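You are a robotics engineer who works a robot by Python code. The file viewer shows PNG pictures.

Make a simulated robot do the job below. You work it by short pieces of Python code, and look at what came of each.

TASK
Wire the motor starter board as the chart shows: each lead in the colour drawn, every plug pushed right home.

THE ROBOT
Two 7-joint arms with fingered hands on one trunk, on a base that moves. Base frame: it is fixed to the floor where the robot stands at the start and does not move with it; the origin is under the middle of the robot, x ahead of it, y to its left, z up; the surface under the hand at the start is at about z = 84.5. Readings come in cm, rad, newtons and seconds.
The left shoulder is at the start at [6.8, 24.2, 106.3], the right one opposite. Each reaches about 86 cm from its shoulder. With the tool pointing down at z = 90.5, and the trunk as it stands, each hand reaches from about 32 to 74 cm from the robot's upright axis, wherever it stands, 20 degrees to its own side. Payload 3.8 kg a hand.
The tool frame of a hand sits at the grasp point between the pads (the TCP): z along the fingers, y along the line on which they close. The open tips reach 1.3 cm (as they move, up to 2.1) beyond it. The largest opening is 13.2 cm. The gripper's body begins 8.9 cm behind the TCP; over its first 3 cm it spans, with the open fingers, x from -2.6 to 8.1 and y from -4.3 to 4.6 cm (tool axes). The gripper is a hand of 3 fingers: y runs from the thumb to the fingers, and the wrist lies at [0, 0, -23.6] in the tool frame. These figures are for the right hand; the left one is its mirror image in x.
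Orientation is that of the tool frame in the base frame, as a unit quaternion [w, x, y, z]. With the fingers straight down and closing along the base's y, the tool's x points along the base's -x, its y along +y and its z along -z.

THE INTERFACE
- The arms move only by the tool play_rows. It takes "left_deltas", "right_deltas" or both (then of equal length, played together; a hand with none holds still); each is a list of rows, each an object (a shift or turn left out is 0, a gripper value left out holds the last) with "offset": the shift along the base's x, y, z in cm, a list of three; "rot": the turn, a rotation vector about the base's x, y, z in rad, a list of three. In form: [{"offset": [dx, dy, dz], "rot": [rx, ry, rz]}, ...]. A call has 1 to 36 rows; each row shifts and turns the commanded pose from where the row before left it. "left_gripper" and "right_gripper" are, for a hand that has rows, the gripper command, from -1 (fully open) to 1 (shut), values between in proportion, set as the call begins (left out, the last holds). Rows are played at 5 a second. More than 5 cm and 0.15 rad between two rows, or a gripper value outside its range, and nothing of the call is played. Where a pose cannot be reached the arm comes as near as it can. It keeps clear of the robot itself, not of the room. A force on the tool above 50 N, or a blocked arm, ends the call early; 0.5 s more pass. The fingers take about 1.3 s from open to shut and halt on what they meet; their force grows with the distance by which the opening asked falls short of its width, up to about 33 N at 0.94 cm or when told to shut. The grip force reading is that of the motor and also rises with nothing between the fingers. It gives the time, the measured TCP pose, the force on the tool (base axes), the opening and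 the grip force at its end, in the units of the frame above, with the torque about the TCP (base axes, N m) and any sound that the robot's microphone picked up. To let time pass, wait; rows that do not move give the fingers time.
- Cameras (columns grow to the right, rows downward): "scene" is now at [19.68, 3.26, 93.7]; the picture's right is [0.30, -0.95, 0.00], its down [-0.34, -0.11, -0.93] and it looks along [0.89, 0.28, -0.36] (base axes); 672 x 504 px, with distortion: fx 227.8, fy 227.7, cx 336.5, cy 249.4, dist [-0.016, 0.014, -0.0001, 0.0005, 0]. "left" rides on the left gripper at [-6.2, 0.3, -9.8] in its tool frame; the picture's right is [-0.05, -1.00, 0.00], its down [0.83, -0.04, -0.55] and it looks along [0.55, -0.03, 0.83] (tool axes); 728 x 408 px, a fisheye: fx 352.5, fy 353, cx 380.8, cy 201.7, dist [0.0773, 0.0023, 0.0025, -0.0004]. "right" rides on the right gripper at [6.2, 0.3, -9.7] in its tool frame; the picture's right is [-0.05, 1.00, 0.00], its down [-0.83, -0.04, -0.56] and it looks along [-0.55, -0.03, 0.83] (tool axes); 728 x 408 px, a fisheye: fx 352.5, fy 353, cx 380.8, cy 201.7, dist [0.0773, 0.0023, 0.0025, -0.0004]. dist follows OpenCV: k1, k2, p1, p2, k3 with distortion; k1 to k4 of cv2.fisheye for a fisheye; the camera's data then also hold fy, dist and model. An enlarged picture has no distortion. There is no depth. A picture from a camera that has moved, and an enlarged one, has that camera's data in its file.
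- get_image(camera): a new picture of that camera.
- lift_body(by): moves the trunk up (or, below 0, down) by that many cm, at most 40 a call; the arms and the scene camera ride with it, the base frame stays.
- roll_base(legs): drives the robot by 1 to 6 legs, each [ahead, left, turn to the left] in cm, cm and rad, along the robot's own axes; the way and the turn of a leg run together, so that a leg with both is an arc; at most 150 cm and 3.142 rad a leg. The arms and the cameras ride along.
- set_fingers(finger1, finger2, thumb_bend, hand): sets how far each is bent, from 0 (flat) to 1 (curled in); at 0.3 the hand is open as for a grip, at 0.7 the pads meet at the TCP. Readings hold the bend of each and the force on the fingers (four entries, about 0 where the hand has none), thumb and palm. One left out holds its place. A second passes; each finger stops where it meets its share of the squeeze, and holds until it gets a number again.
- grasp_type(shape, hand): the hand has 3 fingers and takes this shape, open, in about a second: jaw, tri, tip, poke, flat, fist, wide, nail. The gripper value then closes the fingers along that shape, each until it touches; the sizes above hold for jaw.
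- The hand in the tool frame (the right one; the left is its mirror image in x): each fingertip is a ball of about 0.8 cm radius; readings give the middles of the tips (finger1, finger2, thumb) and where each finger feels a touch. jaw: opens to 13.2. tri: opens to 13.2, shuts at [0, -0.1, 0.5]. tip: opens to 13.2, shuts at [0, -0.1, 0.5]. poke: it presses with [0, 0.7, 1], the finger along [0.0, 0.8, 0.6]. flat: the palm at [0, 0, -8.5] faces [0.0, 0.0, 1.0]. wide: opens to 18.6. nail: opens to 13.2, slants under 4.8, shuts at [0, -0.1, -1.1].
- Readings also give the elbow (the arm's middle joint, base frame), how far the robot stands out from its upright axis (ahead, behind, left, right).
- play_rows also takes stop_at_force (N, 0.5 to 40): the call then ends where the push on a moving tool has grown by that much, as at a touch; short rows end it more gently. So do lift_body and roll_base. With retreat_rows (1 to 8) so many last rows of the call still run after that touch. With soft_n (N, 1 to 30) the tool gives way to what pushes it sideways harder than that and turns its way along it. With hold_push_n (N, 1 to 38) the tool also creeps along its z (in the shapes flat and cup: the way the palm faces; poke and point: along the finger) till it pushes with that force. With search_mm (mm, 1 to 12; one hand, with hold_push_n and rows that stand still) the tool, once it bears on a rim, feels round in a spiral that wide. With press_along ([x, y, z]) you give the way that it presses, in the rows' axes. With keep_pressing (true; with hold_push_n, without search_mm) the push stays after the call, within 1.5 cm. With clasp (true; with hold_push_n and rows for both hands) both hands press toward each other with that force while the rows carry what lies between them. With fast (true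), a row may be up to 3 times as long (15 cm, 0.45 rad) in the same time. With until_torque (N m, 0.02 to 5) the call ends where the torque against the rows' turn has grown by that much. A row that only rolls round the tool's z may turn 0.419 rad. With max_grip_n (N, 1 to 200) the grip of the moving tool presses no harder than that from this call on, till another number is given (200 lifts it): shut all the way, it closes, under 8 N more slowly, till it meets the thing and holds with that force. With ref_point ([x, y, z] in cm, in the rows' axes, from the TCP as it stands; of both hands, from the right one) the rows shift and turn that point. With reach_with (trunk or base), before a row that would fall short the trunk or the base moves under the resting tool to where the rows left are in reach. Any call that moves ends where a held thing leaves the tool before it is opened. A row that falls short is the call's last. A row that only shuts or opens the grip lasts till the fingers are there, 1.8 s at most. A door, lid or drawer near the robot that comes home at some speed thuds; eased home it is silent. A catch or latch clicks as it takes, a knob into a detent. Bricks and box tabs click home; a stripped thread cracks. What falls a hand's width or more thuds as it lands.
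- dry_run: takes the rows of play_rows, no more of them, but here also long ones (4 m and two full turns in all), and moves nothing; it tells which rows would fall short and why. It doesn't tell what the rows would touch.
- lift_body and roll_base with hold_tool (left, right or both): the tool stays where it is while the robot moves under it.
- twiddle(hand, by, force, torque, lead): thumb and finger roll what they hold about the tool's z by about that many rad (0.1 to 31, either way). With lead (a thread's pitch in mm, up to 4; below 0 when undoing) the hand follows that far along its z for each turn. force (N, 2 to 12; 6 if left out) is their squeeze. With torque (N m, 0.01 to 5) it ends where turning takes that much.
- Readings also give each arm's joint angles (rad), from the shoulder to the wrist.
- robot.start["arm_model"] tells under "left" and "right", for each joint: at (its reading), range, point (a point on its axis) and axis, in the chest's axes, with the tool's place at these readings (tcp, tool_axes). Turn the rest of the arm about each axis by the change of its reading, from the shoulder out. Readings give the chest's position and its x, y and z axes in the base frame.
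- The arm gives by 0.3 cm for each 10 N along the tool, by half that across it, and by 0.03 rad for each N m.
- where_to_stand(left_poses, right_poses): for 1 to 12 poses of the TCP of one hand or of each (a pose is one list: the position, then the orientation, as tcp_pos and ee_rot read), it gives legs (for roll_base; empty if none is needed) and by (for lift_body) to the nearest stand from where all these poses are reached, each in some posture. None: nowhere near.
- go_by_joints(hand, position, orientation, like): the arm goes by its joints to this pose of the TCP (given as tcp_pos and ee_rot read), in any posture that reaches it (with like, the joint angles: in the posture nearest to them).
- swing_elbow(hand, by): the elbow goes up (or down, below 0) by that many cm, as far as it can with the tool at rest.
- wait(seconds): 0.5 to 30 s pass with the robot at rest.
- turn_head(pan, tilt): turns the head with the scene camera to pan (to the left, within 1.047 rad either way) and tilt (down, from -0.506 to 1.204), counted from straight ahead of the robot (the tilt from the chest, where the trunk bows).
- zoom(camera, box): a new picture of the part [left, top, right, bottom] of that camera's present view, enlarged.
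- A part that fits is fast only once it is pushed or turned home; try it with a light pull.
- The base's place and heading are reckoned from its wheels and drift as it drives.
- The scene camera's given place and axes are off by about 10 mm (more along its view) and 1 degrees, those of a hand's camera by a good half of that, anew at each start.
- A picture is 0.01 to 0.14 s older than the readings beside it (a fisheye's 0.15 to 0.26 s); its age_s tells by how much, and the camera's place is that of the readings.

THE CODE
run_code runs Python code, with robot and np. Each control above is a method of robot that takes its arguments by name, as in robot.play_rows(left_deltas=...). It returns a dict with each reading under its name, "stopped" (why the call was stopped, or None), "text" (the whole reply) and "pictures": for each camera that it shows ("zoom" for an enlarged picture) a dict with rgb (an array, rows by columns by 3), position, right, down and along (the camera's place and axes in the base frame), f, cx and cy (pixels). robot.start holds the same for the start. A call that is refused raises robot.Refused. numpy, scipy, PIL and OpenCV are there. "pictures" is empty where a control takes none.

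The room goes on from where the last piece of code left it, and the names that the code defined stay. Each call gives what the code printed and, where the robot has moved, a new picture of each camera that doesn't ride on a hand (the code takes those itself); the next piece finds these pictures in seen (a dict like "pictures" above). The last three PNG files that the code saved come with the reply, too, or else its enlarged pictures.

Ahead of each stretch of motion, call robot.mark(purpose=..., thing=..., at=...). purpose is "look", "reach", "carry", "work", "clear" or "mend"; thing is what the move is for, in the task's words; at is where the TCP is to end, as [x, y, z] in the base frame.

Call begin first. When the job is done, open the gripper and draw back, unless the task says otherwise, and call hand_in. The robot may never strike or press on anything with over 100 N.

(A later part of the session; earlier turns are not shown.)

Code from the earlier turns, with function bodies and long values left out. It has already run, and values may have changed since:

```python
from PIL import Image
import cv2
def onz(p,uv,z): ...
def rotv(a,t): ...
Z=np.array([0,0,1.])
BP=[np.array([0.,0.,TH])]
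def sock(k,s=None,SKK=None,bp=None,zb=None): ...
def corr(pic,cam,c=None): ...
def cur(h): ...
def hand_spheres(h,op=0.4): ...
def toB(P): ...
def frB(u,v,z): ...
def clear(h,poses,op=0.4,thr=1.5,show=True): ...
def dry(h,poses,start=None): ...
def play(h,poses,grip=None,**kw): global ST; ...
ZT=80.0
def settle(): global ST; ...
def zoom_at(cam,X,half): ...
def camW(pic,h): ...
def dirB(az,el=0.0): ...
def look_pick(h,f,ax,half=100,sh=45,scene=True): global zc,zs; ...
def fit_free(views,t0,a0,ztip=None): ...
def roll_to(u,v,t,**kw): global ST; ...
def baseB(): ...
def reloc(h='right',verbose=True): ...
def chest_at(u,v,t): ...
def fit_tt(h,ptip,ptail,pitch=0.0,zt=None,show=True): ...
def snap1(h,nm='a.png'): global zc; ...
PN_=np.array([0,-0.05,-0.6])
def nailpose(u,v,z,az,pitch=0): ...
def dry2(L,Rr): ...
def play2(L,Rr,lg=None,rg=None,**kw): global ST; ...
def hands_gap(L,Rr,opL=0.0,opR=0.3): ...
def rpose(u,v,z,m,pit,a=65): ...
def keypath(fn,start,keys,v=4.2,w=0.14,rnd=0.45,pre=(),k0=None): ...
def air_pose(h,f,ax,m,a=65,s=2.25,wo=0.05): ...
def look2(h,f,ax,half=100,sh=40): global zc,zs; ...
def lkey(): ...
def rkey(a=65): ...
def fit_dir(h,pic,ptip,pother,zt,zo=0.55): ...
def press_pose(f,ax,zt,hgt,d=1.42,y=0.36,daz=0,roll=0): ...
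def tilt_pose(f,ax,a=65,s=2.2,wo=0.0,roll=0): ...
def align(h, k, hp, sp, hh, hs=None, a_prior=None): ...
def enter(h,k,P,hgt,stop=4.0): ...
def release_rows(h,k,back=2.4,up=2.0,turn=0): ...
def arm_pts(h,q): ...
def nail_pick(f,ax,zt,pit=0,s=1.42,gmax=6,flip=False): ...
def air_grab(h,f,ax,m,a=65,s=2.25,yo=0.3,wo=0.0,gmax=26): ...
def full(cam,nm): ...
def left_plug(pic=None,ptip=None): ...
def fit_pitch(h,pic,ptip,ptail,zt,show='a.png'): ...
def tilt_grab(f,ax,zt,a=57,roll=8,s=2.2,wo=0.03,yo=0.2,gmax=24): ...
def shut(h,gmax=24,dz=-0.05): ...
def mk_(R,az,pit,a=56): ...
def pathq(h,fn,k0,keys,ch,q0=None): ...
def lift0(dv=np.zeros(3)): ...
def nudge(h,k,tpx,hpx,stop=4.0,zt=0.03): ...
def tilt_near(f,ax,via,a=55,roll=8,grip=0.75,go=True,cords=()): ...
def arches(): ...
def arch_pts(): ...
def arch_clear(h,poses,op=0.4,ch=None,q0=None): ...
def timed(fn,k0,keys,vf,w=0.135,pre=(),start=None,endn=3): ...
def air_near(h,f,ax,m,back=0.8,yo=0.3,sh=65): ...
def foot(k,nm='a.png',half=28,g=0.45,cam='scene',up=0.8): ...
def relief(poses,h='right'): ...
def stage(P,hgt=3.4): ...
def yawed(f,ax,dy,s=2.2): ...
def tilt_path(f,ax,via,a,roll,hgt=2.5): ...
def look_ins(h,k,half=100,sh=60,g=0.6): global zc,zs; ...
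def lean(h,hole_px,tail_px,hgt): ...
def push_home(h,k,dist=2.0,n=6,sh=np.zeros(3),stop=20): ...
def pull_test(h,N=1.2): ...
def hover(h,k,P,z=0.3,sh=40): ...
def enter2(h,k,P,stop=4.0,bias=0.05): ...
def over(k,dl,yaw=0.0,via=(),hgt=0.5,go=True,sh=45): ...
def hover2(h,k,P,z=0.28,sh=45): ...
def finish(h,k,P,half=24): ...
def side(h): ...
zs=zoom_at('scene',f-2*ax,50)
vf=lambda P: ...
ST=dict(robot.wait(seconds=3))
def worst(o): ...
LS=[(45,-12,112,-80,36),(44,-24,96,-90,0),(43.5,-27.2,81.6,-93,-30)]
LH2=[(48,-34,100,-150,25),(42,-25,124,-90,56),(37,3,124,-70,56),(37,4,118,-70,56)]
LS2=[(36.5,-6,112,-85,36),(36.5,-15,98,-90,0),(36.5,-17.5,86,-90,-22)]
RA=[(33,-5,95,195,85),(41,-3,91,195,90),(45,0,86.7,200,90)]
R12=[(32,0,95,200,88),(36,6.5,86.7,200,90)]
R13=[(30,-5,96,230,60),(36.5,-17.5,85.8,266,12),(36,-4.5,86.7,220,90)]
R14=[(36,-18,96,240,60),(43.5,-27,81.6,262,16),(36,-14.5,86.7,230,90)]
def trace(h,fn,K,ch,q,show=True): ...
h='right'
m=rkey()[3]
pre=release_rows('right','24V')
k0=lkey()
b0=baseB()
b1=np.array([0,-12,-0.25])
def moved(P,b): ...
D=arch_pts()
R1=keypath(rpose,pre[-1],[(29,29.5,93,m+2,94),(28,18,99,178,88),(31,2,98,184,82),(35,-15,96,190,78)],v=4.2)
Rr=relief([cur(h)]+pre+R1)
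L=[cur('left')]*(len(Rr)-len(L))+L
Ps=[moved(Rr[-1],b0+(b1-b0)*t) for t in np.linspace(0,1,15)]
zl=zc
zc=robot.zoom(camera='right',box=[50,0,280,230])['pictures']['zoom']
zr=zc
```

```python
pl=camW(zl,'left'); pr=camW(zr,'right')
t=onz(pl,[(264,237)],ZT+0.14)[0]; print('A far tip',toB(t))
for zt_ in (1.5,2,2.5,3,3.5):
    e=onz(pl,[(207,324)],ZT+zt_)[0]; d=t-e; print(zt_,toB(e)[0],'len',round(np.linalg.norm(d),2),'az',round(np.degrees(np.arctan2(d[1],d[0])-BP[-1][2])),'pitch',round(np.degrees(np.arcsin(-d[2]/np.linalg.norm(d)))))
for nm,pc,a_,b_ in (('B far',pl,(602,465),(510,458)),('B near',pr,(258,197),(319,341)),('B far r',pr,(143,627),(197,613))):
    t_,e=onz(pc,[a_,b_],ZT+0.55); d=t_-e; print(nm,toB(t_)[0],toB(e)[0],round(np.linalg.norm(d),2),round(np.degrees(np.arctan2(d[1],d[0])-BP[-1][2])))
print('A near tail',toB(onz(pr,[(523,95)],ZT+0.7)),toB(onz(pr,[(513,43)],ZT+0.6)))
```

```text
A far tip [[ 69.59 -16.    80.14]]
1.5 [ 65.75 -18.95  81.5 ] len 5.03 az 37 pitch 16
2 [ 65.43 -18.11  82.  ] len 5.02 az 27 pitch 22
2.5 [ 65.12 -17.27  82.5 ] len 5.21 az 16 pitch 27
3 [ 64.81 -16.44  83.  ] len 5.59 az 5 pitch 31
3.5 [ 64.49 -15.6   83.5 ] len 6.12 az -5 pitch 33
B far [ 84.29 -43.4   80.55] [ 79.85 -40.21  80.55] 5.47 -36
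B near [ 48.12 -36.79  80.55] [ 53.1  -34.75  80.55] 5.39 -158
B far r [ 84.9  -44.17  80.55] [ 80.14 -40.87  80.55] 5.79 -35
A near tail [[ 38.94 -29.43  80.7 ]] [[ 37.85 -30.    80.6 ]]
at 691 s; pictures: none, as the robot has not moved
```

```python
LA=[(55,0.8,109.4,44,5),(46,-15,107,-50,5),(37,-30,94,-140,0),(36.7,-30.6,81,-153,0)]
LH=[(38,-30.5,88,-150,8),(46,-30,103,-120,35),(56,-28,115,-85,52),(54,-28,124,-65,56),(45,-24,124,-60,56),(44,-5.5,124,-60,56),(47,-3,118,-60,56)]
LB=[(46,-31,88,-120,-15),(50.5,-35.8,81,-158,0)]
for st in [(0,-12,-0.25),(1,-14,-0.25)]:
    print(st); ch=chest_at(*st)
    trace('left',nailpose,LA+LH+LS+LB+LH2+LS2,ch,np.array(ST['left_joint angles']))
    trace('right',rpose,[(33,-51,96,170,78),(33,-25,96,190,85)]+RA+R12+R13+R14,ch,np.array(ST['right_joint angles']))
```

```text
(0, -12, -0.25)
  (46, -15, 107, -50, 5) (0.0, 0.26) [ 2.31  1.05 -1.18  1.8  -1.17  1.74 -0.85] elb [ 43.  15. 122.] d 43.1
  (37, -30, 94, -140, 0) (0.0, 0.35) [ 2.16  0.5  -1.22  1.69 -1.4   1.66 -2.09] elb [ 45.  -1. 114.] d 45.6
  (36.7, -30.6, 81, -153, 0) (0.0, 0.52) [ 1.97  0.43 -1.38  1.7  -1.63  1.49 -2.3 ] elb [ 45.  -2. 107.] d 45.5
  (38, -30.5, 88, -150, 8) (0.0, 0.48) [ 2.01  0.52 -1.24  1.67 -1.45  1.53 -2.36] elb [ 46.   1. 109.] d 46.1
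  (46, -30, 103, -120, 35) (0.0, 0.58) [ 1.98  0.78 -0.94  1.52 -1.17  1.43 -2.17] elb [ 46.   9. 111.] d 49.0
  (56, -28, 115, -85, 52) (0.0, 0.84) [ 2.04  0.98 -0.86  1.53 -1.29  1.16 -1.72] elb [ 45.  15. 115.] d 48.9
  (54, -28, 124, -65, 56) (0.0, 0.69) [ 2.28  1.02 -0.93  1.65 -1.52  1.18 -1.16] elb [ 43.  15. 121.] d 46.5
  (45, -24, 124, -60, 56) (0.0, 0.51) [ 2.36  1.16 -0.9   2.   -1.54  1.27 -0.78] elb [ 41.  19. 123.] d 38.5
  (44, -5.5, 124, -60, 56) (0.0, 0.37) [ 2.11  1.79 -0.65  2.14 -1.05  1.2  -1.21] elb [ 29.  35. 120.] d 34.9
  (47, -3, 118, -60, 56) (0.0, 0.29) [ 1.94  2.   -0.77  2.22 -0.97  0.94 -1.46] elb [ 24.  38. 119.] d 32.8
  (45, -12, 112, -80, 36) (0.0, 0.44) [ 2.04  1.46 -0.82  2.07 -1.09  1.34 -1.47] elb [ 38.  28. 118.] d 36.8
  (44, -24, 96, -90, 0) (0.0, 0.35) [ 2.17  0.73 -1.25  1.7  -1.35  1.66 -1.42] elb [ 46.   6. 116.] d 45.3
  (43.5, -27.2, 81.6, -93, -30) (0.0, 0.15) [ 2.1   0.19 -1.57  1.12 -1.45  1.86 -1.59] elb [ 41. -10. 108.] d 55.7
  (46, -31, 88, -120, -15) (0.0, 0.3) [ 2.18  0.33 -1.45  1.28 -1.51  1.71 -2.01] elb [ 43.  -6. 113.] d 53.2
  (50.5, -35.8, 81, -158, 0) (0.0, 0.07) [ 2.03  0.26 -1.4   0.98 -1.55  1.47 -2.93] elb [ 42.  -7. 107.] d 57.5
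  (48, -34, 100, -150, 25) (0.0, 0.13) [ 2.15  0.44 -1.1   0.94 -1.16  1.72 -2.87] elb [ 44.  -3. 113.] d 57.9
  (42, -25, 124, -90, 56) (0.0, 0.66) [ 2.23  1.16 -0.83  1.85 -1.1   1.12 -1.46] elb [ 42.  19. 121.] d 42.1
  (37, 3, 124, -70, 56) (0.0, 0.29) [ 2.02  2.28 -0.67  2.14 -0.45  1.19 -1.83] elb [ 15.  39. 119.] d 35.0
  (37, 4, 118, -70, 56) (0.0, 0.13) [ 2.08  2.43 -0.92  2.3  -0.42  1.08 -2.02] elb [ 10.  39. 117.] d 30.7
  (36.5, -6, 112, -85, 36) (0.0, 0.21) [ 1.91  1.75 -0.6   2.3  -0.82  1.31 -1.56] elb [ 31.  34. 118.] d 30.8
  (36.5, -15, 98, -90, 0) (0.0, 0.3) [ 2.11  0.95 -1.08  2.15 -1.23  1.71 -1.17] elb [ 45.  13. 116.] d 34.8
  (36.5, -17.5, 86, -90, -22) (0.0, 0.19) [ 2.05  0.59 -1.4   1.88 -1.38  1.82 -1.14] elb [ 46.   2. 110.] d 41.3
  (33, -25, 96, 190, 85) (0.0, 0.04) [ 1.82  0.77 -0.73  2.46  1.54 -1.96 -0.52] elb [ 30. -54. 107.] d 26.3
  (33, -5, 95, 195, 85) (0.0, 0.11) [ 2.07  0.2  -1.    2.03  1.34 -1.9  -0.42] elb [ 35. -34. 109.] d 37.7
  (41, -3, 91, 195, 90) (0.0, 0.28) [ 2.02  0.21 -1.13  1.85  1.12 -1.73 -0.61] elb [ 35. -35. 107.] d 42.0
  (45, 0, 86.7, 200, 90) (0.0, 0.44) [ 1.98  0.15 -1.21  1.66  1.05 -1.57 -0.8 ] elb [ 35. -34. 105.] d 46.3
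  (32, 0, 95, 200, 88) (0.0, 0.15) [ 2.11  0.08 -1.03  1.95  1.26 -1.86 -0.46] elb [ 34. -30. 109.] d 39.7
  (36, 6.5, 86.7, 200, 90) (0.0, 0.34) [ 2.05 -0.06 -1.23  1.68  1.05 -1.65 -0.56] elb [ 33. -26. 106.] d 45.9
  (30, -5, 96, 230, 60) (0.0, 0.05) [ 2.11  0.13 -0.96  1.72  1.71 -1.96 -1.14] elb [ 35. -32. 110.] d 45.0
  (36.5, -17.5, 85.8, 266, 12) (0.0, 0.05) [ 2.41 -0.04 -1.84  1.31  1.96 -1.96 -2.15] elb [ 32. -24. 115.] d 52.7
  (36, -4.5, 86.7, 220, 90) (0.0, 0.4) [ 2.48  0.43 -1.69  2.11  1.31 -0.92 -0.67] elb [ 32. -38. 122.] d 35.8
  (36, -18, 96, 240, 60) (0.0, 0.41) [ 2.56  0.69 -1.61  1.88  2.11 -1.39 -1.77] elb [ 29. -45. 126.] d 41.3
  (43.5, -27, 81.6, 262, 16) (0.0, 0.22) [ 2.32  0.16 -2.    1.31  1.85 -1.78 -2.3 ] elb [ 34. -31. 114.] d 52.7
  (36, -14.5, 86.7, 230, 90) (0.0, 0.19) [ 2.39  0.8  -1.75  2.32  1.29 -0.83 -1.03] elb [ 29. -50. 121.] d 30.2
(1, -14, -0.25)
  (46, -15, 107, -50, 5) (0.0, 0.27) [ 2.31  1.12 -1.18  1.88 -1.14  1.74 -0.84] elb [ 44.  15. 122.] d 41.4
  (37, -30, 94, -140, 0) (0.0, 0.36) [ 2.15  0.55 -1.21  1.79 -1.39  1.65 -2.04] elb [ 46.  -2. 114.] d 43.4
  (36.7, -30.6, 81, -153, 0) (0.0, 0.52) [ 1.96  0.48 -1.38  1.8  -1.63  1.49 -2.24] elb [ 46.  -2. 107.] d 43.2
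  (38, -30.5, 88, -150, 8) (0.0, 0.49) [ 1.99  0.58 -1.24  1.77 -1.45  1.52 -2.31] elb [ 47.   0. 109.] d 43.9
  (46, -30, 103, -120, 35) (0.0, 0.6) [ 1.96  0.84 -0.94  1.62 -1.15  1.41 -2.14] elb [ 47.   9. 111.] d 47.1
  (56, -28, 115, -85, 52) (0.0, 0.85) [ 2.02  1.05 -0.85  1.6  -1.26  1.15 -1.7 ] elb [ 46.  15. 115.] d 47.4
  (54, -28, 124, -65, 56) (0.0, 0.7) [ 2.27  1.09 -0.92  1.72 -1.49  1.18 -1.14] elb [ 44.  15. 121.] d 45.0
  (45, -24, 124, -60, 56) (0.0, 0.46) [ 2.36  1.22 -0.88  2.05 -1.5   1.26 -0.78] elb [ 41.  19. 123.] d 37.2
  (44, -5.5, 124, -60, 56) (0.0, 0.35) [ 2.11  1.89 -0.65  2.16 -0.97  1.18 -1.28] elb [ 28.  34. 119.] d 34.5
  (47, -3, 118, -60, 56) (0.0, 0.27) [ 1.99  2.09 -0.83  2.24 -0.88  0.94 -1.55] elb [ 22.  36. 119.] d 32.4
  (45, -12, 112, -80, 36) (0.0, 0.4) [ 2.04  1.54 -0.83  2.11 -1.03  1.32 -1.5 ] elb [ 37.  28. 118.] d 35.7
  (44, -24, 96, -90, 0) (0.0, 0.36) [ 2.16  0.79 -1.25  1.8  -1.33  1.65 -1.38] elb [ 47.   6. 116.] d 43.3
  (43.5, -27.2, 81.6, -93, -30) (0.0, 0.17) [ 2.09  0.26 -1.58  1.26 -1.43  1.84 -1.51] elb [ 43. -10. 109.] d 53.5
  (46, -31, 88, -120, -15) (0.0, 0.3) [ 2.17  0.4  -1.44  1.41 -1.51  1.71 -1.95] elb [ 45.  -6. 113.] d 51.0
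  (50.5, -35.8, 81, -158, 0) (0.0, 0.15) [ 2.01  0.35 -1.4   1.14 -1.56  1.46 -2.85] elb [ 45.  -7. 107.] d 55.4
  (48, -34, 100, -150, 25) (0.0, 0.2) [ 2.12  0.53 -1.1   1.1  -1.14  1.7  -2.8 ] elb [ 46.  -2. 113.] d 55.9
  (42, -25, 124, -90, 56) (0.0, 0.61) [ 2.23  1.23 -0.82  1.91 -1.06  1.11 -1.46] elb [ 42.  19. 121.] d 40.8
  (37, 3, 124, -70, 56) (0.0, 0.22) [ 2.07  2.35 -0.73  2.13 -0.4   1.24 -1.89] elb [ 14.  37. 118.] d 35.3
  (37, 4, 118, -70, 56) (0.0, 0.07) [ 2.14  2.49 -0.97  2.29 -0.39  1.14 -2.06] elb [ 10.  38. 116.] d 31.1
  (36.5, -6, 112, -85, 36) (0.0, 0.19) [ 1.92  1.87 -0.63  2.32 -0.73  1.28 -1.65] elb [ 29.  34. 119.] d 30.1
  (36.5, -15, 98, -90, 0) (0.0, 0.29) [ 2.1   1.01 -1.06  2.23 -1.2   1.7  -1.15] elb [ 46.  13. 116.] d 32.8
  (36.5, -17.5, 86, -90, -22) (0.0, 0.2) [ 2.03  0.63 -1.39  1.98 -1.37  1.81 -1.09] elb [ 47.   2. 110.] d 39.1
  (33, -25, 96, 190, 85) (0.0, 0.04) [ 1.87  0.7  -0.77  2.46  1.55 -1.96 -0.43] elb [ 32. -53. 108.] d 26.3
  (33, -5, 95, 195, 85) (0.0, 0.13) [ 2.11  0.15 -1.02  1.99  1.34 -1.88 -0.38] elb [ 36. -34. 110.] d 38.7
  (41, -3, 91, 195, 90) (0.0, 0.29) [ 2.06  0.16 -1.15  1.82  1.14 -1.72 -0.57] elb [ 36. -35. 108.] d 42.8
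  (45, 0, 86.7, 200, 90) (0.0, 0.45) [ 2.02  0.1  -1.23  1.62  1.06 -1.55 -0.77] elb [ 35. -34. 106.] d 47.0
  (32, 0, 95, 200, 88) (0.0, 0.17) [ 2.16  0.03 -1.04  1.9   1.26 -1.84 -0.44] elb [ 35. -30. 110.] d 40.8
  (36, 6.5, 86.7, 200, 90) (0.0, 0.28) [ 2.1  -0.12 -1.24  1.62  1.07 -1.63 -0.54] elb [ 33. -26. 106.] d 47.1
  (30, -5, 96, 230, 60) (0.0, 0.07) [ 2.14  0.08 -0.97  1.68  1.71 -1.94 -1.12] elb [ 35. -32. 110.] d 45.9
  (36.5, -17.5, 85.8, 266, 12) (0.0, 0.04) [ 2.43 -0.1  -1.83  1.26  1.99 -1.97 -2.14] elb [ 32. -24. 115.] d 53.5
  (36, -4.5, 86.7, 220, 90) (0.0, 0.43) [ 2.54  0.36 -1.71  2.08  1.34 -0.89 -0.62] elb [ 32. -37. 123.] d 36.6
  (36, -18, 96, 240, 60) (0.0, 0.38) [ 2.58  0.64 -1.61  1.88  2.13 -1.37 -1.73] elb [ 30. -45. 127.] d 41.5
  (43.5, -27, 81.6, 262, 16) (0.0, 0.22) [ 2.34  0.11 -2.    1.3   1.89 -1.78 -2.28] elb [ 35. -32. 114.] d 53.0
  (36, -14.5, 86.7, 230, 90) (0.0, 0.2) [ 2.45  0.72 -1.78  2.32  1.28 -0.81 -0.93] elb [ 31. -49. 123.] d 30.4
at 691 s; pictures: none, as the robot has not moved
```

```python
robot.mark(purpose='reach',thing='next red lead',at=frB(36.7,-30.6,84).tolist())
roll_to(0,-12,-0.25); settle(); reloc('left'); print(baseB(),lkey(),rkey())
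for c,nm in (('left','b.png'),('right','c.png')): Image.fromarray(robot.get_image(camera=c)['pictures'][c]['rgb']).save(nm)
```

```text
roll None 694.3 baseB [ -0.53 -11.46  -0.25]
scene {'14': [-0.32, -0.46], 'Y': [-0.29, -0.51], 'A1': [-0.24, -0.51], 'N': [-0.0, -0.42], '12': [-0.18, -0.42], '13': [-0.26, -0.44]}
left {'14': [-0.44, -0.51]}
SC 1.0001 ZB 84.497 +- 0.04 BP [0.269, -0.437, 0.275] {'left': [0.552, -0.418, -1.114, 0.006, -0.002, 0.005], 'right': [0.135, 0.164, -0.408, 0.002, -0.002, -0.011], 'scene': [0.212, -0.647, 1.539, 0.0, -0.01, -0.012]}
rms [0.5, 0.3, 0.3, 0.7, 0.3, 0.1, 0.2, 0.4, 0.5, 0.7, 0.4, 0.6, 0.3, 0.5, 0.3, 0.2]
[ -0.04 -11.38  -0.24] [ 54.83   1.75 110.03  39.08   4.97] [ 33.89 -50.34  96.09 170.93  78.11]
at 695 s; pictures: scene, b.png, c.png
```

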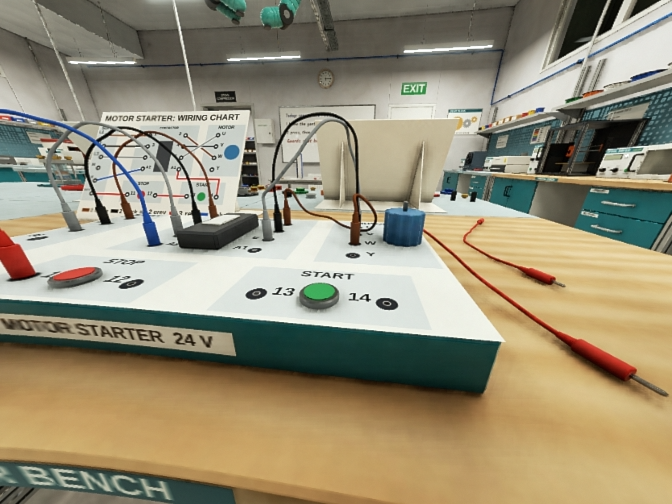

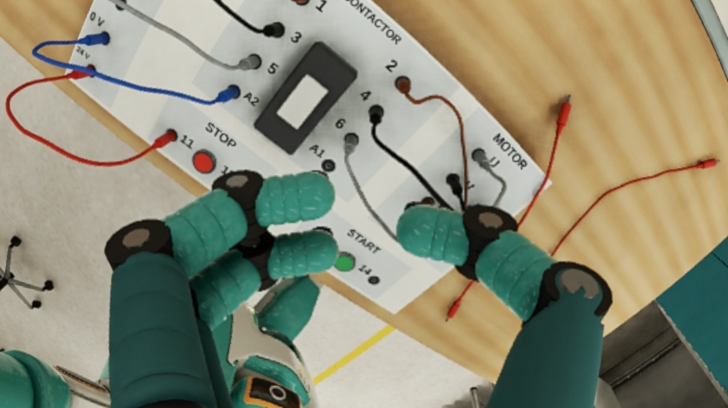

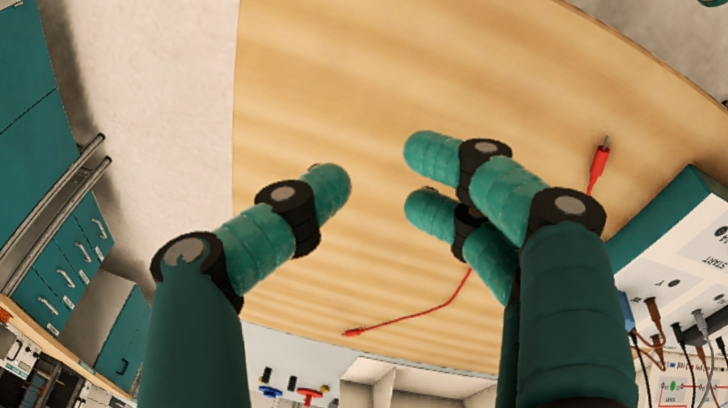

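```python
f=frB(35.4,-31.3,ZT+0.55); ax=dirB(np.radians(-153),0)
look2('right',f,ax,45,62)
ims=[]
for k in ('2','4','6','W','V','U'):
    z=zoom_at('scene',sock(k)+1.0*Z,14); im=cv2.resize((255*(z['rgb']/255.)**0.5).astype(np.uint8),(400,300)); cv2.putText(im,k,(10,30),0,1,(255,0,255),2); ims.append(im)
Image.fromarray(np.vstack([np.hstack(ims[:3]),np.hstack(ims[3:])])).save('c.png')
```

```text
at 695 s; pictures: a.png, b.png, c.png
```

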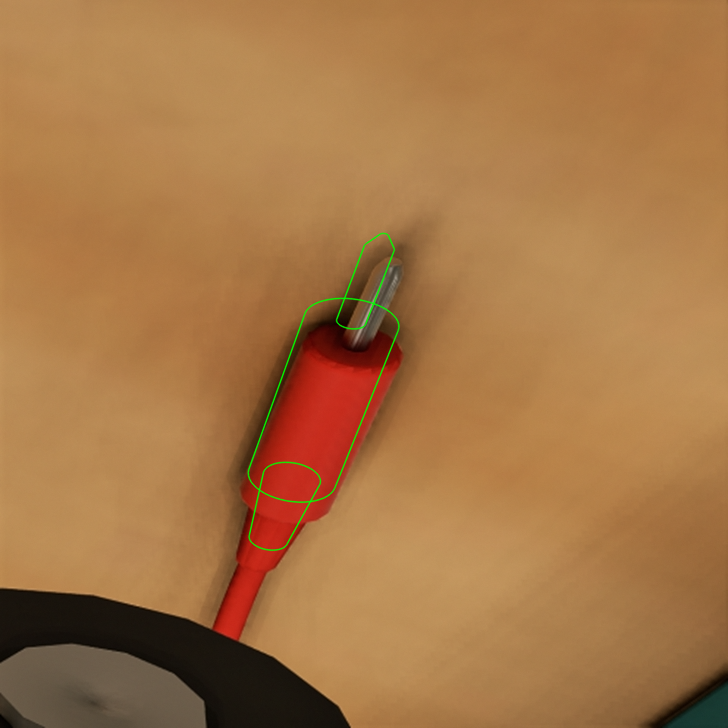

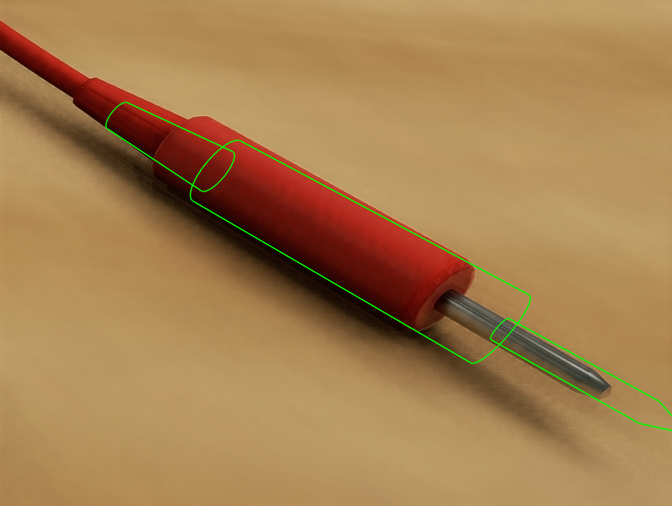

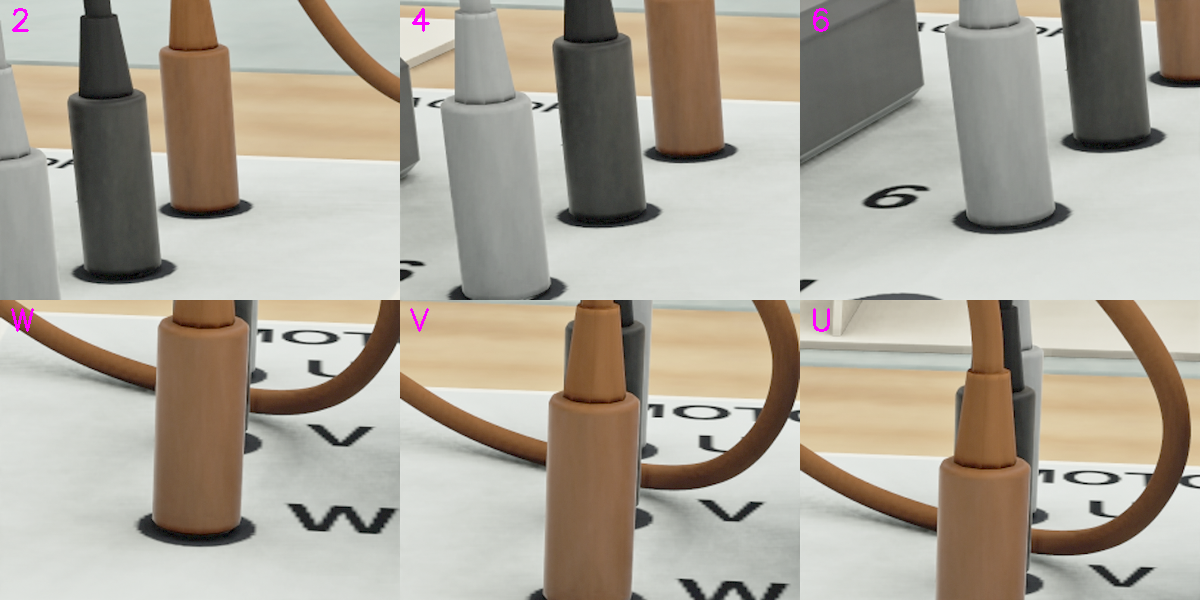

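```python
f,ax=fit_free([(camW(zc,'right'),{'tip':(396,259),'front':(356,346),'tail':(256,562)},.03),(corr(zs,'scene'),{'tip':(609,391),'front':(446,297),'tail':(84,92)},.04)],f+1.38*ax,ax)
c=toB(f-1.42*ax)[0]; az=np.degrees(np.arctan2(ax[1],ax[0])-BP[-1][2]); print(c,az)
k0=lkey(); keys=[(46,-15,108,-50,5),(38,-29.5,95,-135,0),(c[0],c[1],ZT+3.5,az,0)]
L=keypath(nailpose,cur('left'),keys,k0=k0,v=4.2,w=0.145); print(len(L))
clear('left',L,0.7); arch_clear('left',L,0.7); hands_gap(L,[cur('right')]*len(L),0.7,0.4); print(dry('left',L)[:300])
```

```text
tip [ 34.46 -31.51  80.63] az -156.1 pitch -0.4 res [ 0.  -0.6  3.5 -0.2  2.   0.6  0.2  0.4  2.1 -0.8  1.5  1.5  0.9]
[ 37.02 -30.38  80.61] -156.08242526315266
26
clear {}
left arch hand (7.8, 'f1', 6, 'arch1') arm (6.8, 25, 'arch1')
hands gap (8.2, 'cam', 'f2', 22)
every row is in reach
left fingertips at the last pose, as now bent (base frame): [[44.3, -21.8, 83.8], [46.1, -20.2, 83.9], [42.9, -18.2, 84.0]]
at 695 s; pictures: scene
```

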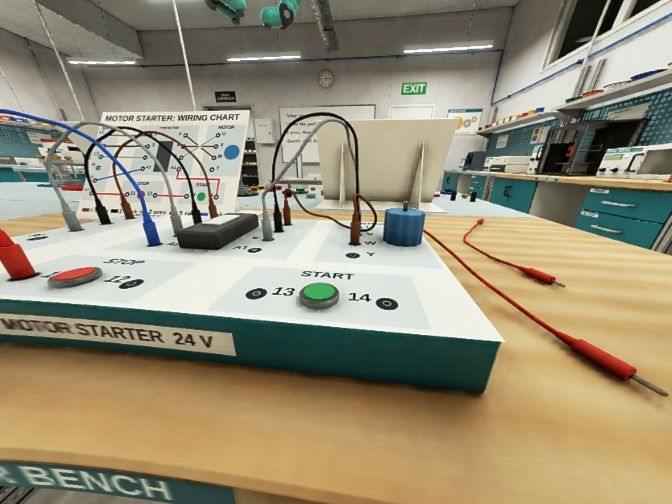

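```python
robot.mark(purpose='reach',thing='plug of the red lead for A1 and 14',at=(L[-1][0]-3*Z).tolist())
play('left',L,grip=0.7); settle(); look_pick('left',f,ax,110,scene=False)
```

```text
stopped: None t 700.5 err [-0.23  0.07  0.05] 0.008 F [-0.4, -0.5, 0.0] w 1.82 q [ 2.01  0.43 -1.34  1.69 -1.58  1.53 -2.37] elbow [ 44.77  -3.09 107.56]
hand px tip,rear,tail [380.08 210.62 373.17 495.03 371.54 562.06]
at 701 s; pictures: scene, a.png
```

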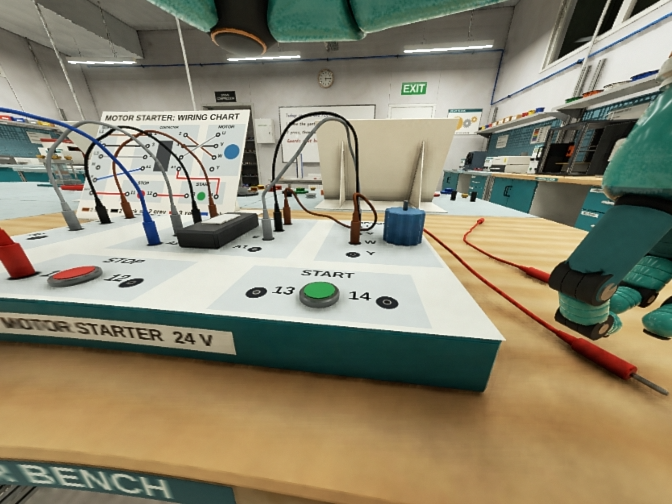

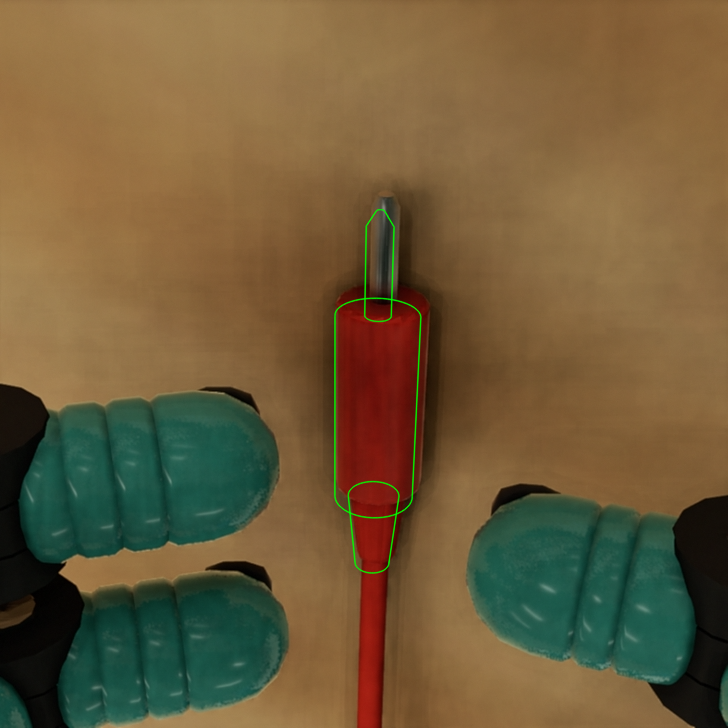

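```python
f,ax=fit_tt('left',(386,193),(375,551),show=False)
P=nail_pick(f,ax,ZT)
```

```text
len 5.38 (5.36) front [ 35.53 -30.98  80.55] az -156.3
clear {'table': (-1.1, 'f1', 2)}
every row is in reach
stopped: None t 701.9 err [ 0.04  0.15 -0.05] 0.008 F [-0.7, 0.4, -0.1] w 1.82 q [ 1.97  0.4  -1.38  1.66 -1.63  1.5  -2.37] elbow [ 44.66  -3.64 106.45]
stopped: None t 702.9 posB [ 36.94 -30.41  79.64] F [-0.3, -0.1, 2.8] w 1.83 ff 0.0 fF [1.3, 0.0, 0.0, 0.0, 0.9, 0.0]
[0.71 0.74 0.85] [[-1.3, 1.62, -0.29], None, [-0.09, -1.77, -0.32]]
stopped: None t 704.2 posB [ 36.98 -30.4   79.68] F [0.5, -0.3, 1.7] w 0.88 ff 6.2 fF [3.0, 3.2, 0.0, 0.0, 4.4, 0.1]
[0.79 0.76 1.02] [[-1.25, 1.1, -1.1], [1.24, 1.1, -1.06], [0.03, -1.4, -1.32]] [2.8, 3.0, 0.0, 0.0, 4.1, 0.0]
at 705 s; pictures: scene, a.png
```

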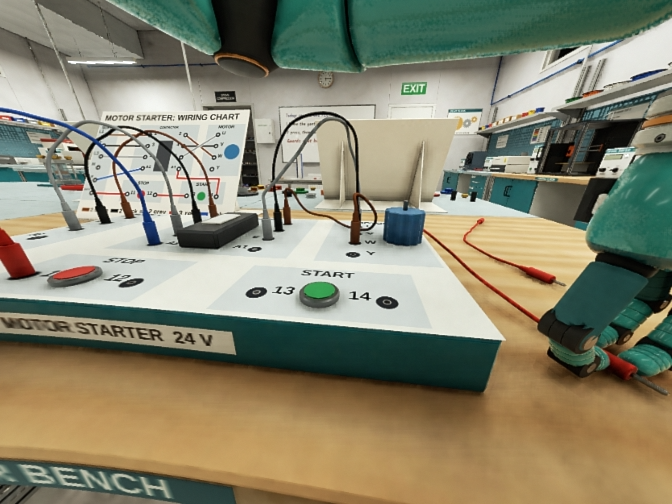

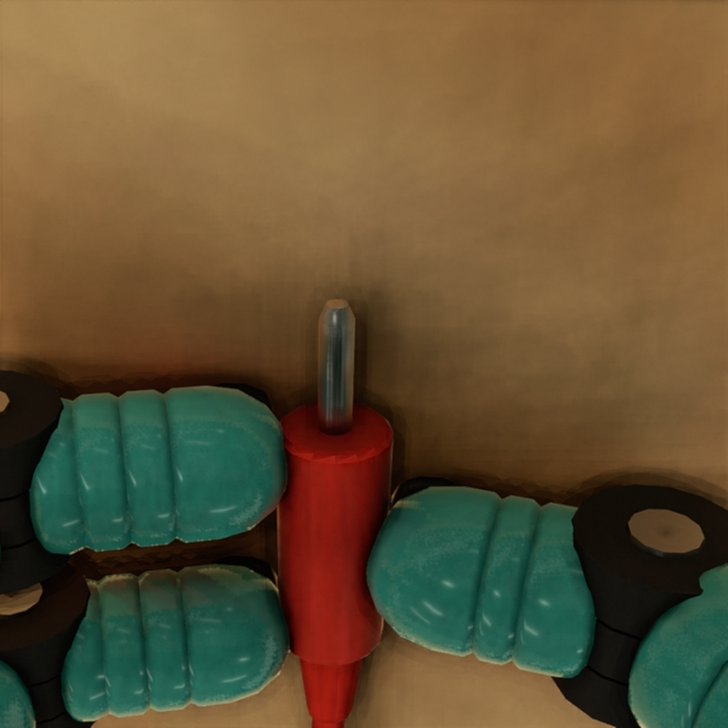

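```python
pre=lift0(); k0=lkey(); k0[2]+=2.8; print(k0)
keys=[(38.5,-30.3,89,-150,10),(46.5,-30,103,-120,35),(55.5,-28.5,114.5,-88,52),(56,-28.5,120,-75,56),(53.5,-28,124.5,-66,56),(45,-24,125,-60,56),(44,-5.5,124.5,-60,56)]
vf2=lambda P: float(np.interp(P[2],[106,112,119,123.5],[3.6,1.8,1.8,2.4]))
L=timed(nailpose,k0,keys,vf2,pre=pre,endn=5); print(len(L))
clear('left',L,0.0); arch_clear('left',L,0.0); hands_gap(L,[cur('right')]*len(L),0,0.4)
idx=list(range(0,len(L),2))+[len(L)-1]; print(dry('left',[L[i] for i in idx])[:200])
ft=frB(65.2,-17.5,82.4)
for i,P in enumerate(L):
    if i%3==0: c=P[0]+P[1]@PN_; print(i,np.round(toB(c)[0],1),round(np.linalg.norm(c+2.56*P[1][:,0]-ft),1))
robot.mark(purpose='carry',thing='red lead for A1 and 14',at=L[-1][0].tolist())
play('left',L[:4]); print(ST['left_fingertips'],ST['left_finger forces']); snap1('left')
```

```text
[  36.96  -30.36   83.1  -156.12   -0.29]
35
clear {'table': (-0.71, 'f1', 0)}
left arch hand (16.9, 'palm', 7, 'arch1') arm (5.9, 0, 'arch1')
hands gap (9.3, 'cam', 'f2', 3)
every row is in reach
left fingertips at the last pose, as now bent (base frame): [[45.0, 6.8, 125.7], [44.1, 7.8, 123.7], [42.7, 5.6, 124.8]]
0 [ 37.  -30.4  81.1] 28.5
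3 [ 37.9 -30.3  86.7] 27.9
6 [ 42.2 -30.2  95.5] 26.8
9 [ 47.3 -29.8 103.7] 28.1
12 [ 52.5 -29.  110.7] 30.8
15 [ 55.4 -28.5 115.2] 33.7
18 [ 55.5 -28.4 120.6] 38.6
21 [ 51.1 -26.9 124.6] 43.5
24 [ 45.5 -22.7 124.9] 45.4
27 [ 44.6 -15.7 124.8] 45.7
30 [ 44.2  -9.1 124.6] 46.6
33 [ 44.   -5.9 124.5] 47.4
stopped: None t 706.0 err [ 0.15 -0.22  0.  ] 0.006 F [0.0, -0.6, -0.2] w 0.82 q [ 2.01  0.48 -1.26  1.64 -1.49  1.54 -2.4 ] elbow [ 45.35  -1.91 108.57]
[[-1.25, 1.1, -1.1], [1.24, 1.1, -1.06], [0.03, -1.4, -1.32]] [1.9, 2.1, 0.1, 0.1, 4.0, 0.0]
at 706 s; pictures: scene, a.png
```

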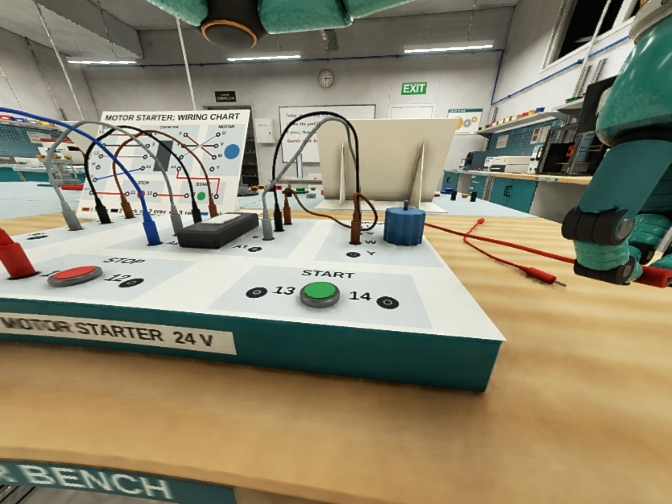

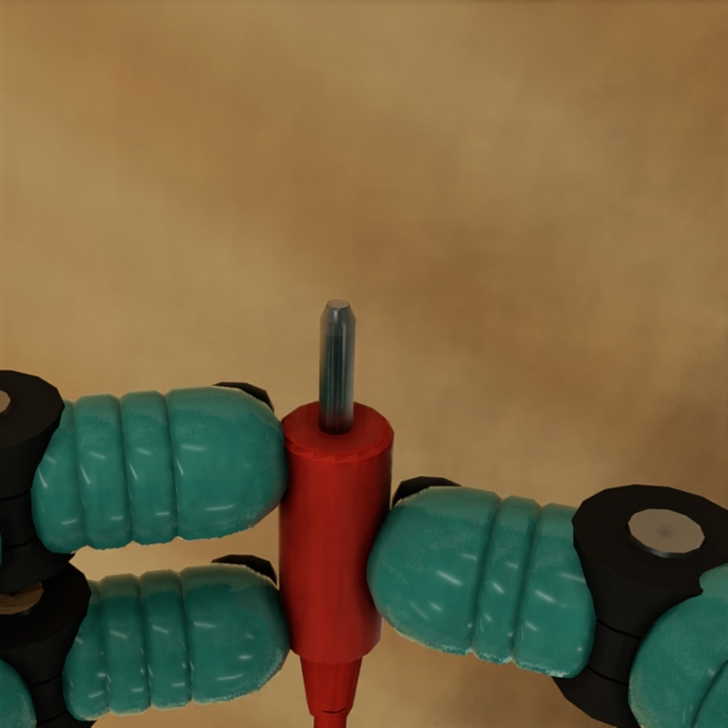

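```python
kR=rkey(); R1=keypath(rpose,cur('right'),[(39.5,-36,95,180,78),(39,-22,94,190,82),(35.8,-4.6,91.2,195,90)],k0=kR,v=3.6)
La=L[4:]; n1=21; Lq=La+[La[-1]]*max(0,n1+len(R1)-len(La)); Rq=[cur('right')]*n1+R1; Rq+= [Rq[-1]]*(len(Lq)-len(Rq)); print(len(Lq),len(R1))
hands_gap(Lq,Rq,0,0.4); clear('right',Rq,0.4); arch_clear('right',Rq)
for i in range(n1,len(Lq),2): print(i,np.round(toB(Lq[i][0])[0],1),np.round(toB(Rq[i][0])[0],1))
ok=dry2(Lq,Rq)
```

```text
36 15
hands gap (9.8, 'cam', 'f2', 0)
clear {}
right arch hand (13.4, 'thumb', 35, 'arch0') arm (24.6, 32, 'arch1')
21 [ 45.1 -20.9 124.6] [ 33.9 -48.8  96.2]
23 [ 44.8 -16.1 124.4] [ 36.5 -42.4  95.8]
25 [ 44.6 -11.3 124.3] [ 38.3 -35.9  95.3]
27 [ 44.4  -8.1 124.2] [ 38.7 -29.2  94.8]
29 [ 44.3  -6.3 124.2] [ 38.2 -22.4  94.1]
31 [ 44.3  -5.9 124.2] [ 37.2 -15.7  93.1]
33 [ 44.3  -5.9 124.2] [36. -9. 92.]
35 [ 44.3  -5.9 124.2] [35.2 -5.  91.4]
every row is in reach
at 706 s; pictures: scene
```

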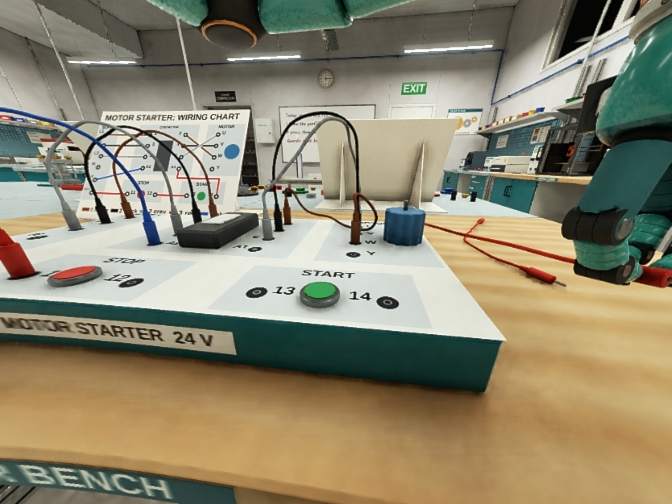

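```python
play2(Lq,Rq,rg=0.72); ST=dict(robot.wait(seconds=2.0)); print(lkey(),rkey())
f=frB(42.4,-2.7,89.0); ax=-Z
look2('right',f,ax,100,60)
```

```text
stopped: None t 713.6
  left err [-0.06  0.04 -0.07] w 0.64 fF [2.8, 2.7, 0.0, 0.0, 5.1, 0.1] q [ 2.08  1.74 -0.6   2.13 -1.08  1.22 -1.18]
  right err [ 0.08 -0.01 -0.15] w 1.8 fF [0.1, 0.0, 0.0, 0.1, 0.0, 0.1] q [ 2.51  0.38 -1.53  2.08  1.44 -1.24 -0.28]
[ 43.95  -5.43 124.43 -59.39  56.05] [ 35.85  -4.61  91.05 195.05  90.07]
at 716 s; pictures: scene, a.png, b.png
```

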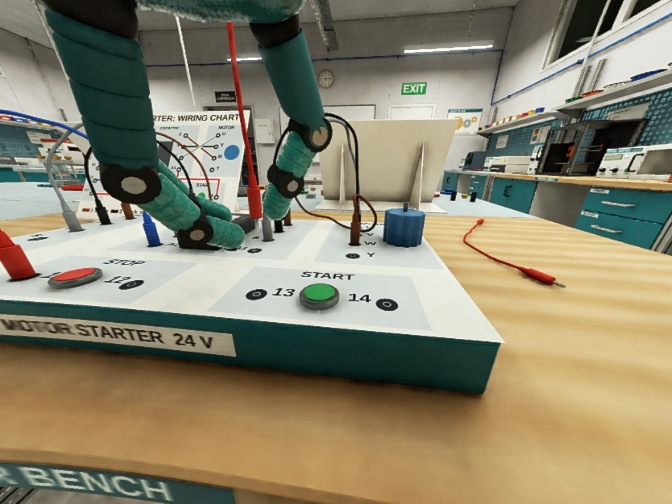

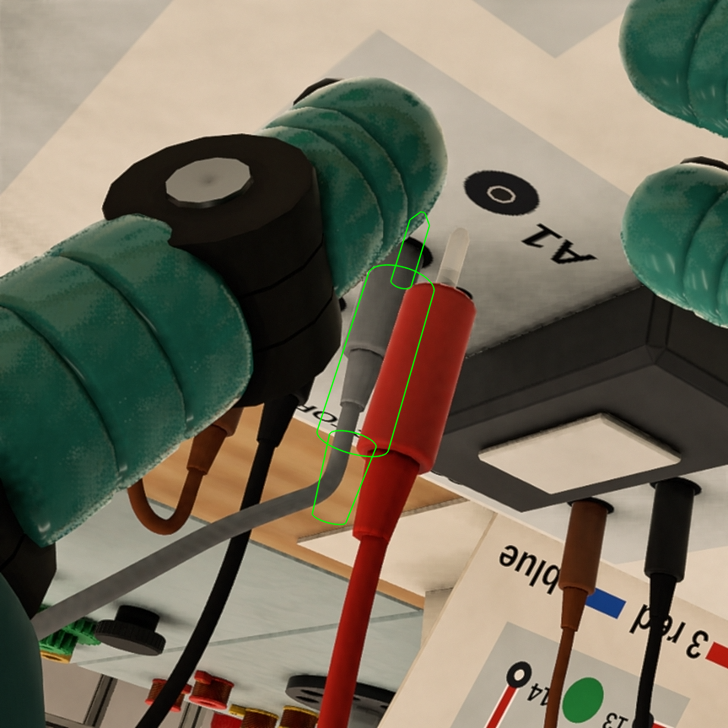

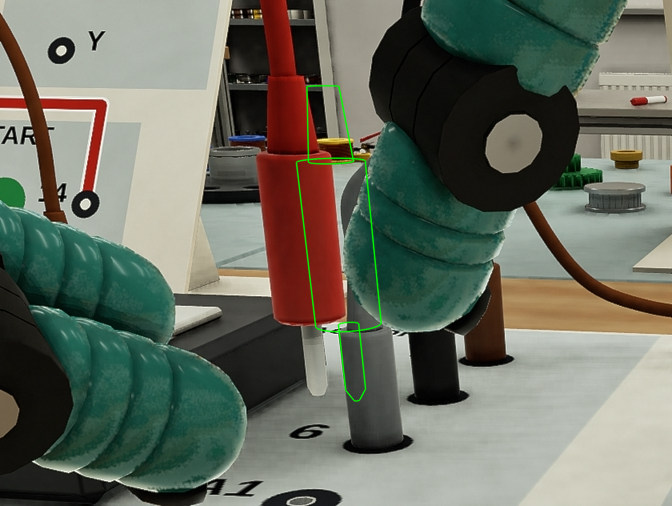

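```python
f,ax=fit_free([(camW(zc,'right'),{'tip':(461,229),'rear':(394,455),'tail':(370,534)},.03),(corr(zs,'scene'),{'tip':(318,396),'front':(309,320),'rear':(294,156),'tail':(286,78)},.04)],f+1.38*ax,ax)
robot.mark(purpose='reach',thing='hanging plug of the red lead',at=air_pose('right',f,ax,198)[0].tolist())
air_near('right',f,ax,198,sh=50)
```

```text
tip [42.02 -2.14 87.76] az 49.6 pitch 88.0 res [-0.  -1.  -0.3 -1.4  0.  -1.  -0.9 -0.9  0.4 -0.4  0.2 -1.4 -0.5 -1.4  0.2]
clear {}
every row is in reach
stopped: None t 716.9 err [-0.13 -0.06  0.18] 0.002 F [-0.3, -0.1, 0.4] w 1.8 q [ 2.47  0.38 -1.54  1.91  1.42 -1.18 -0.48] elbow [ 31.66 -36.54 121.69]
at 717 s; pictures: scene, a.png, b.png
```

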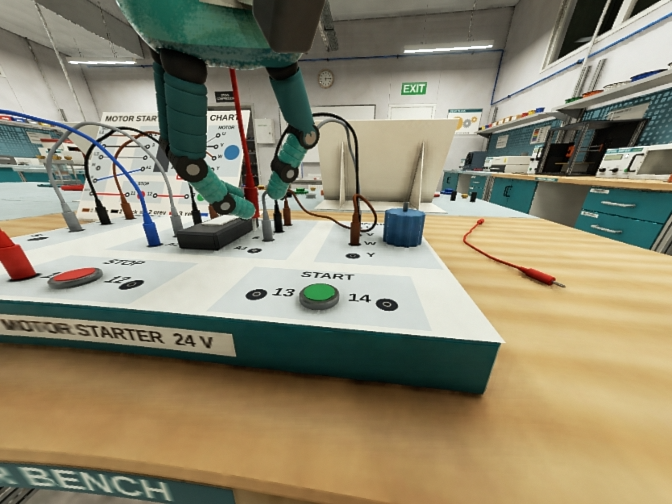

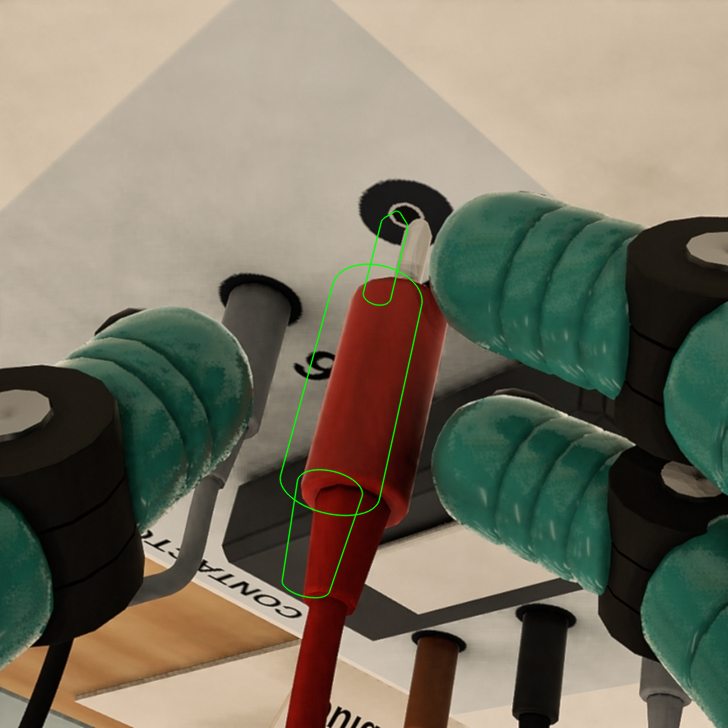

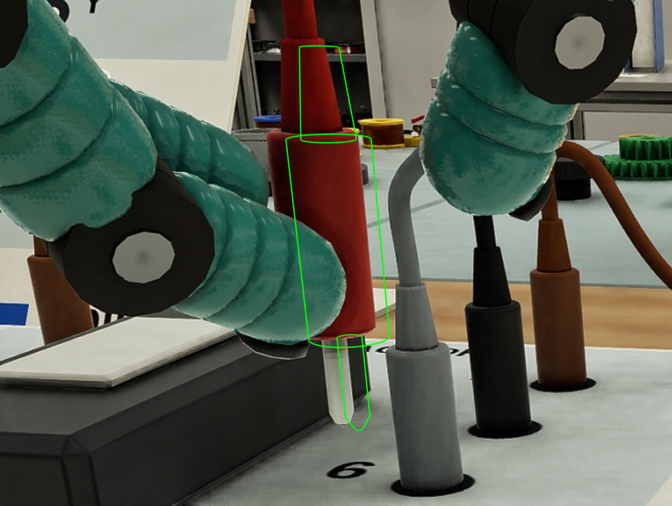

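```python
look2('right',f,ax,100,50)
```

```text
at 717 s; pictures: a.png, b.png
```

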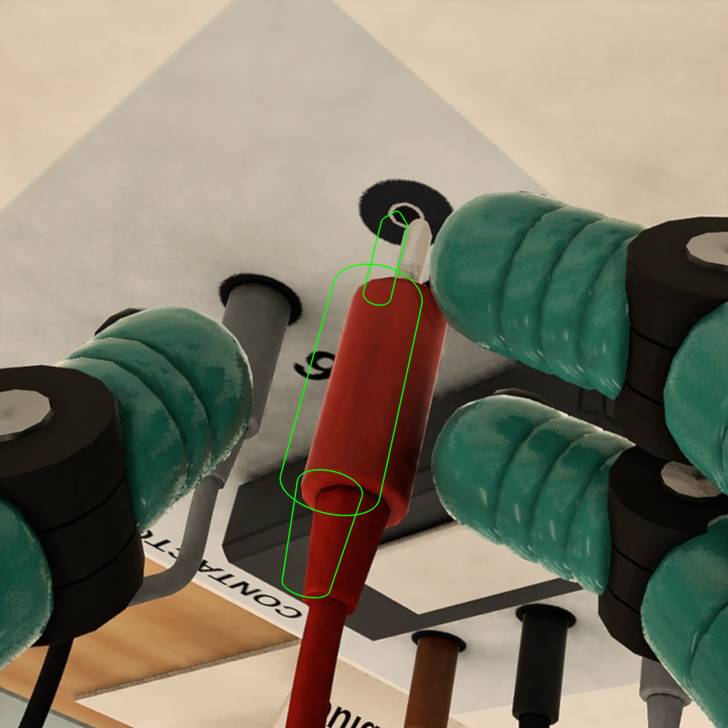

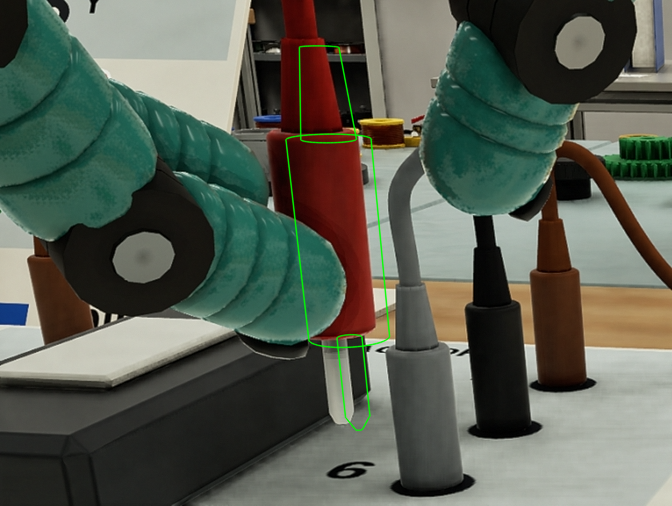

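```python
f,ax=fit_free([(camW(zc,'right'),{'tip':(421,219),'rear':(352,502),'tail':(327,605)},.03),(corr(zs,'scene'),{'tip':(341,424),'front':(335,332),'rear':(313,133),'tail':(302,41)},.04)],f+1.38*ax,ax)
air_grab('right',f,ax,198,s=2.25,wo=0.1); look2('right',f,ax,100,50)
```

```text
tip [41.75 -2.   87.87] az 111.7 pitch 89.0 res [ 0.  -1.4 -0.5 -1.2 -0.2 -0.9 -1.3 -0.3  0.8 -1.8  0.3 -1.4 -0.7 -0.9 -1. ]
shift [ 0.66  0.69 -0.05]
stopped: None t 718.1 err [ 0.05  0.19 -0.13] 0.005 F [0.3, 0.8, -0.1] w 1.8 q [ 2.46  0.36 -1.54  1.84  1.46 -1.19 -0.55] elbow [ 31.69 -36.06 121.29]
front in pinch (p,n,w) [2.17 0.14 0.38] axis [ 1.  0. -0.]
stopped: None t 719.2 posB [41.66 -2.57 91.6 ] F [0.3, 0.9, -0.2] w 0.29 ff 26.3 fF [0.0, 11.8, 0.1, 0.1, 13.6, 0.0]
[[1.1, -0.24, 0.15], [-1.17, 1.16, 0.59], [0.07, -0.74, 0.2]] span 2.3 [0.0, 16.2, 0.0, 0.0, 22.1, 0.1]
at 720 s; pictures: scene, a.png, b.png
```

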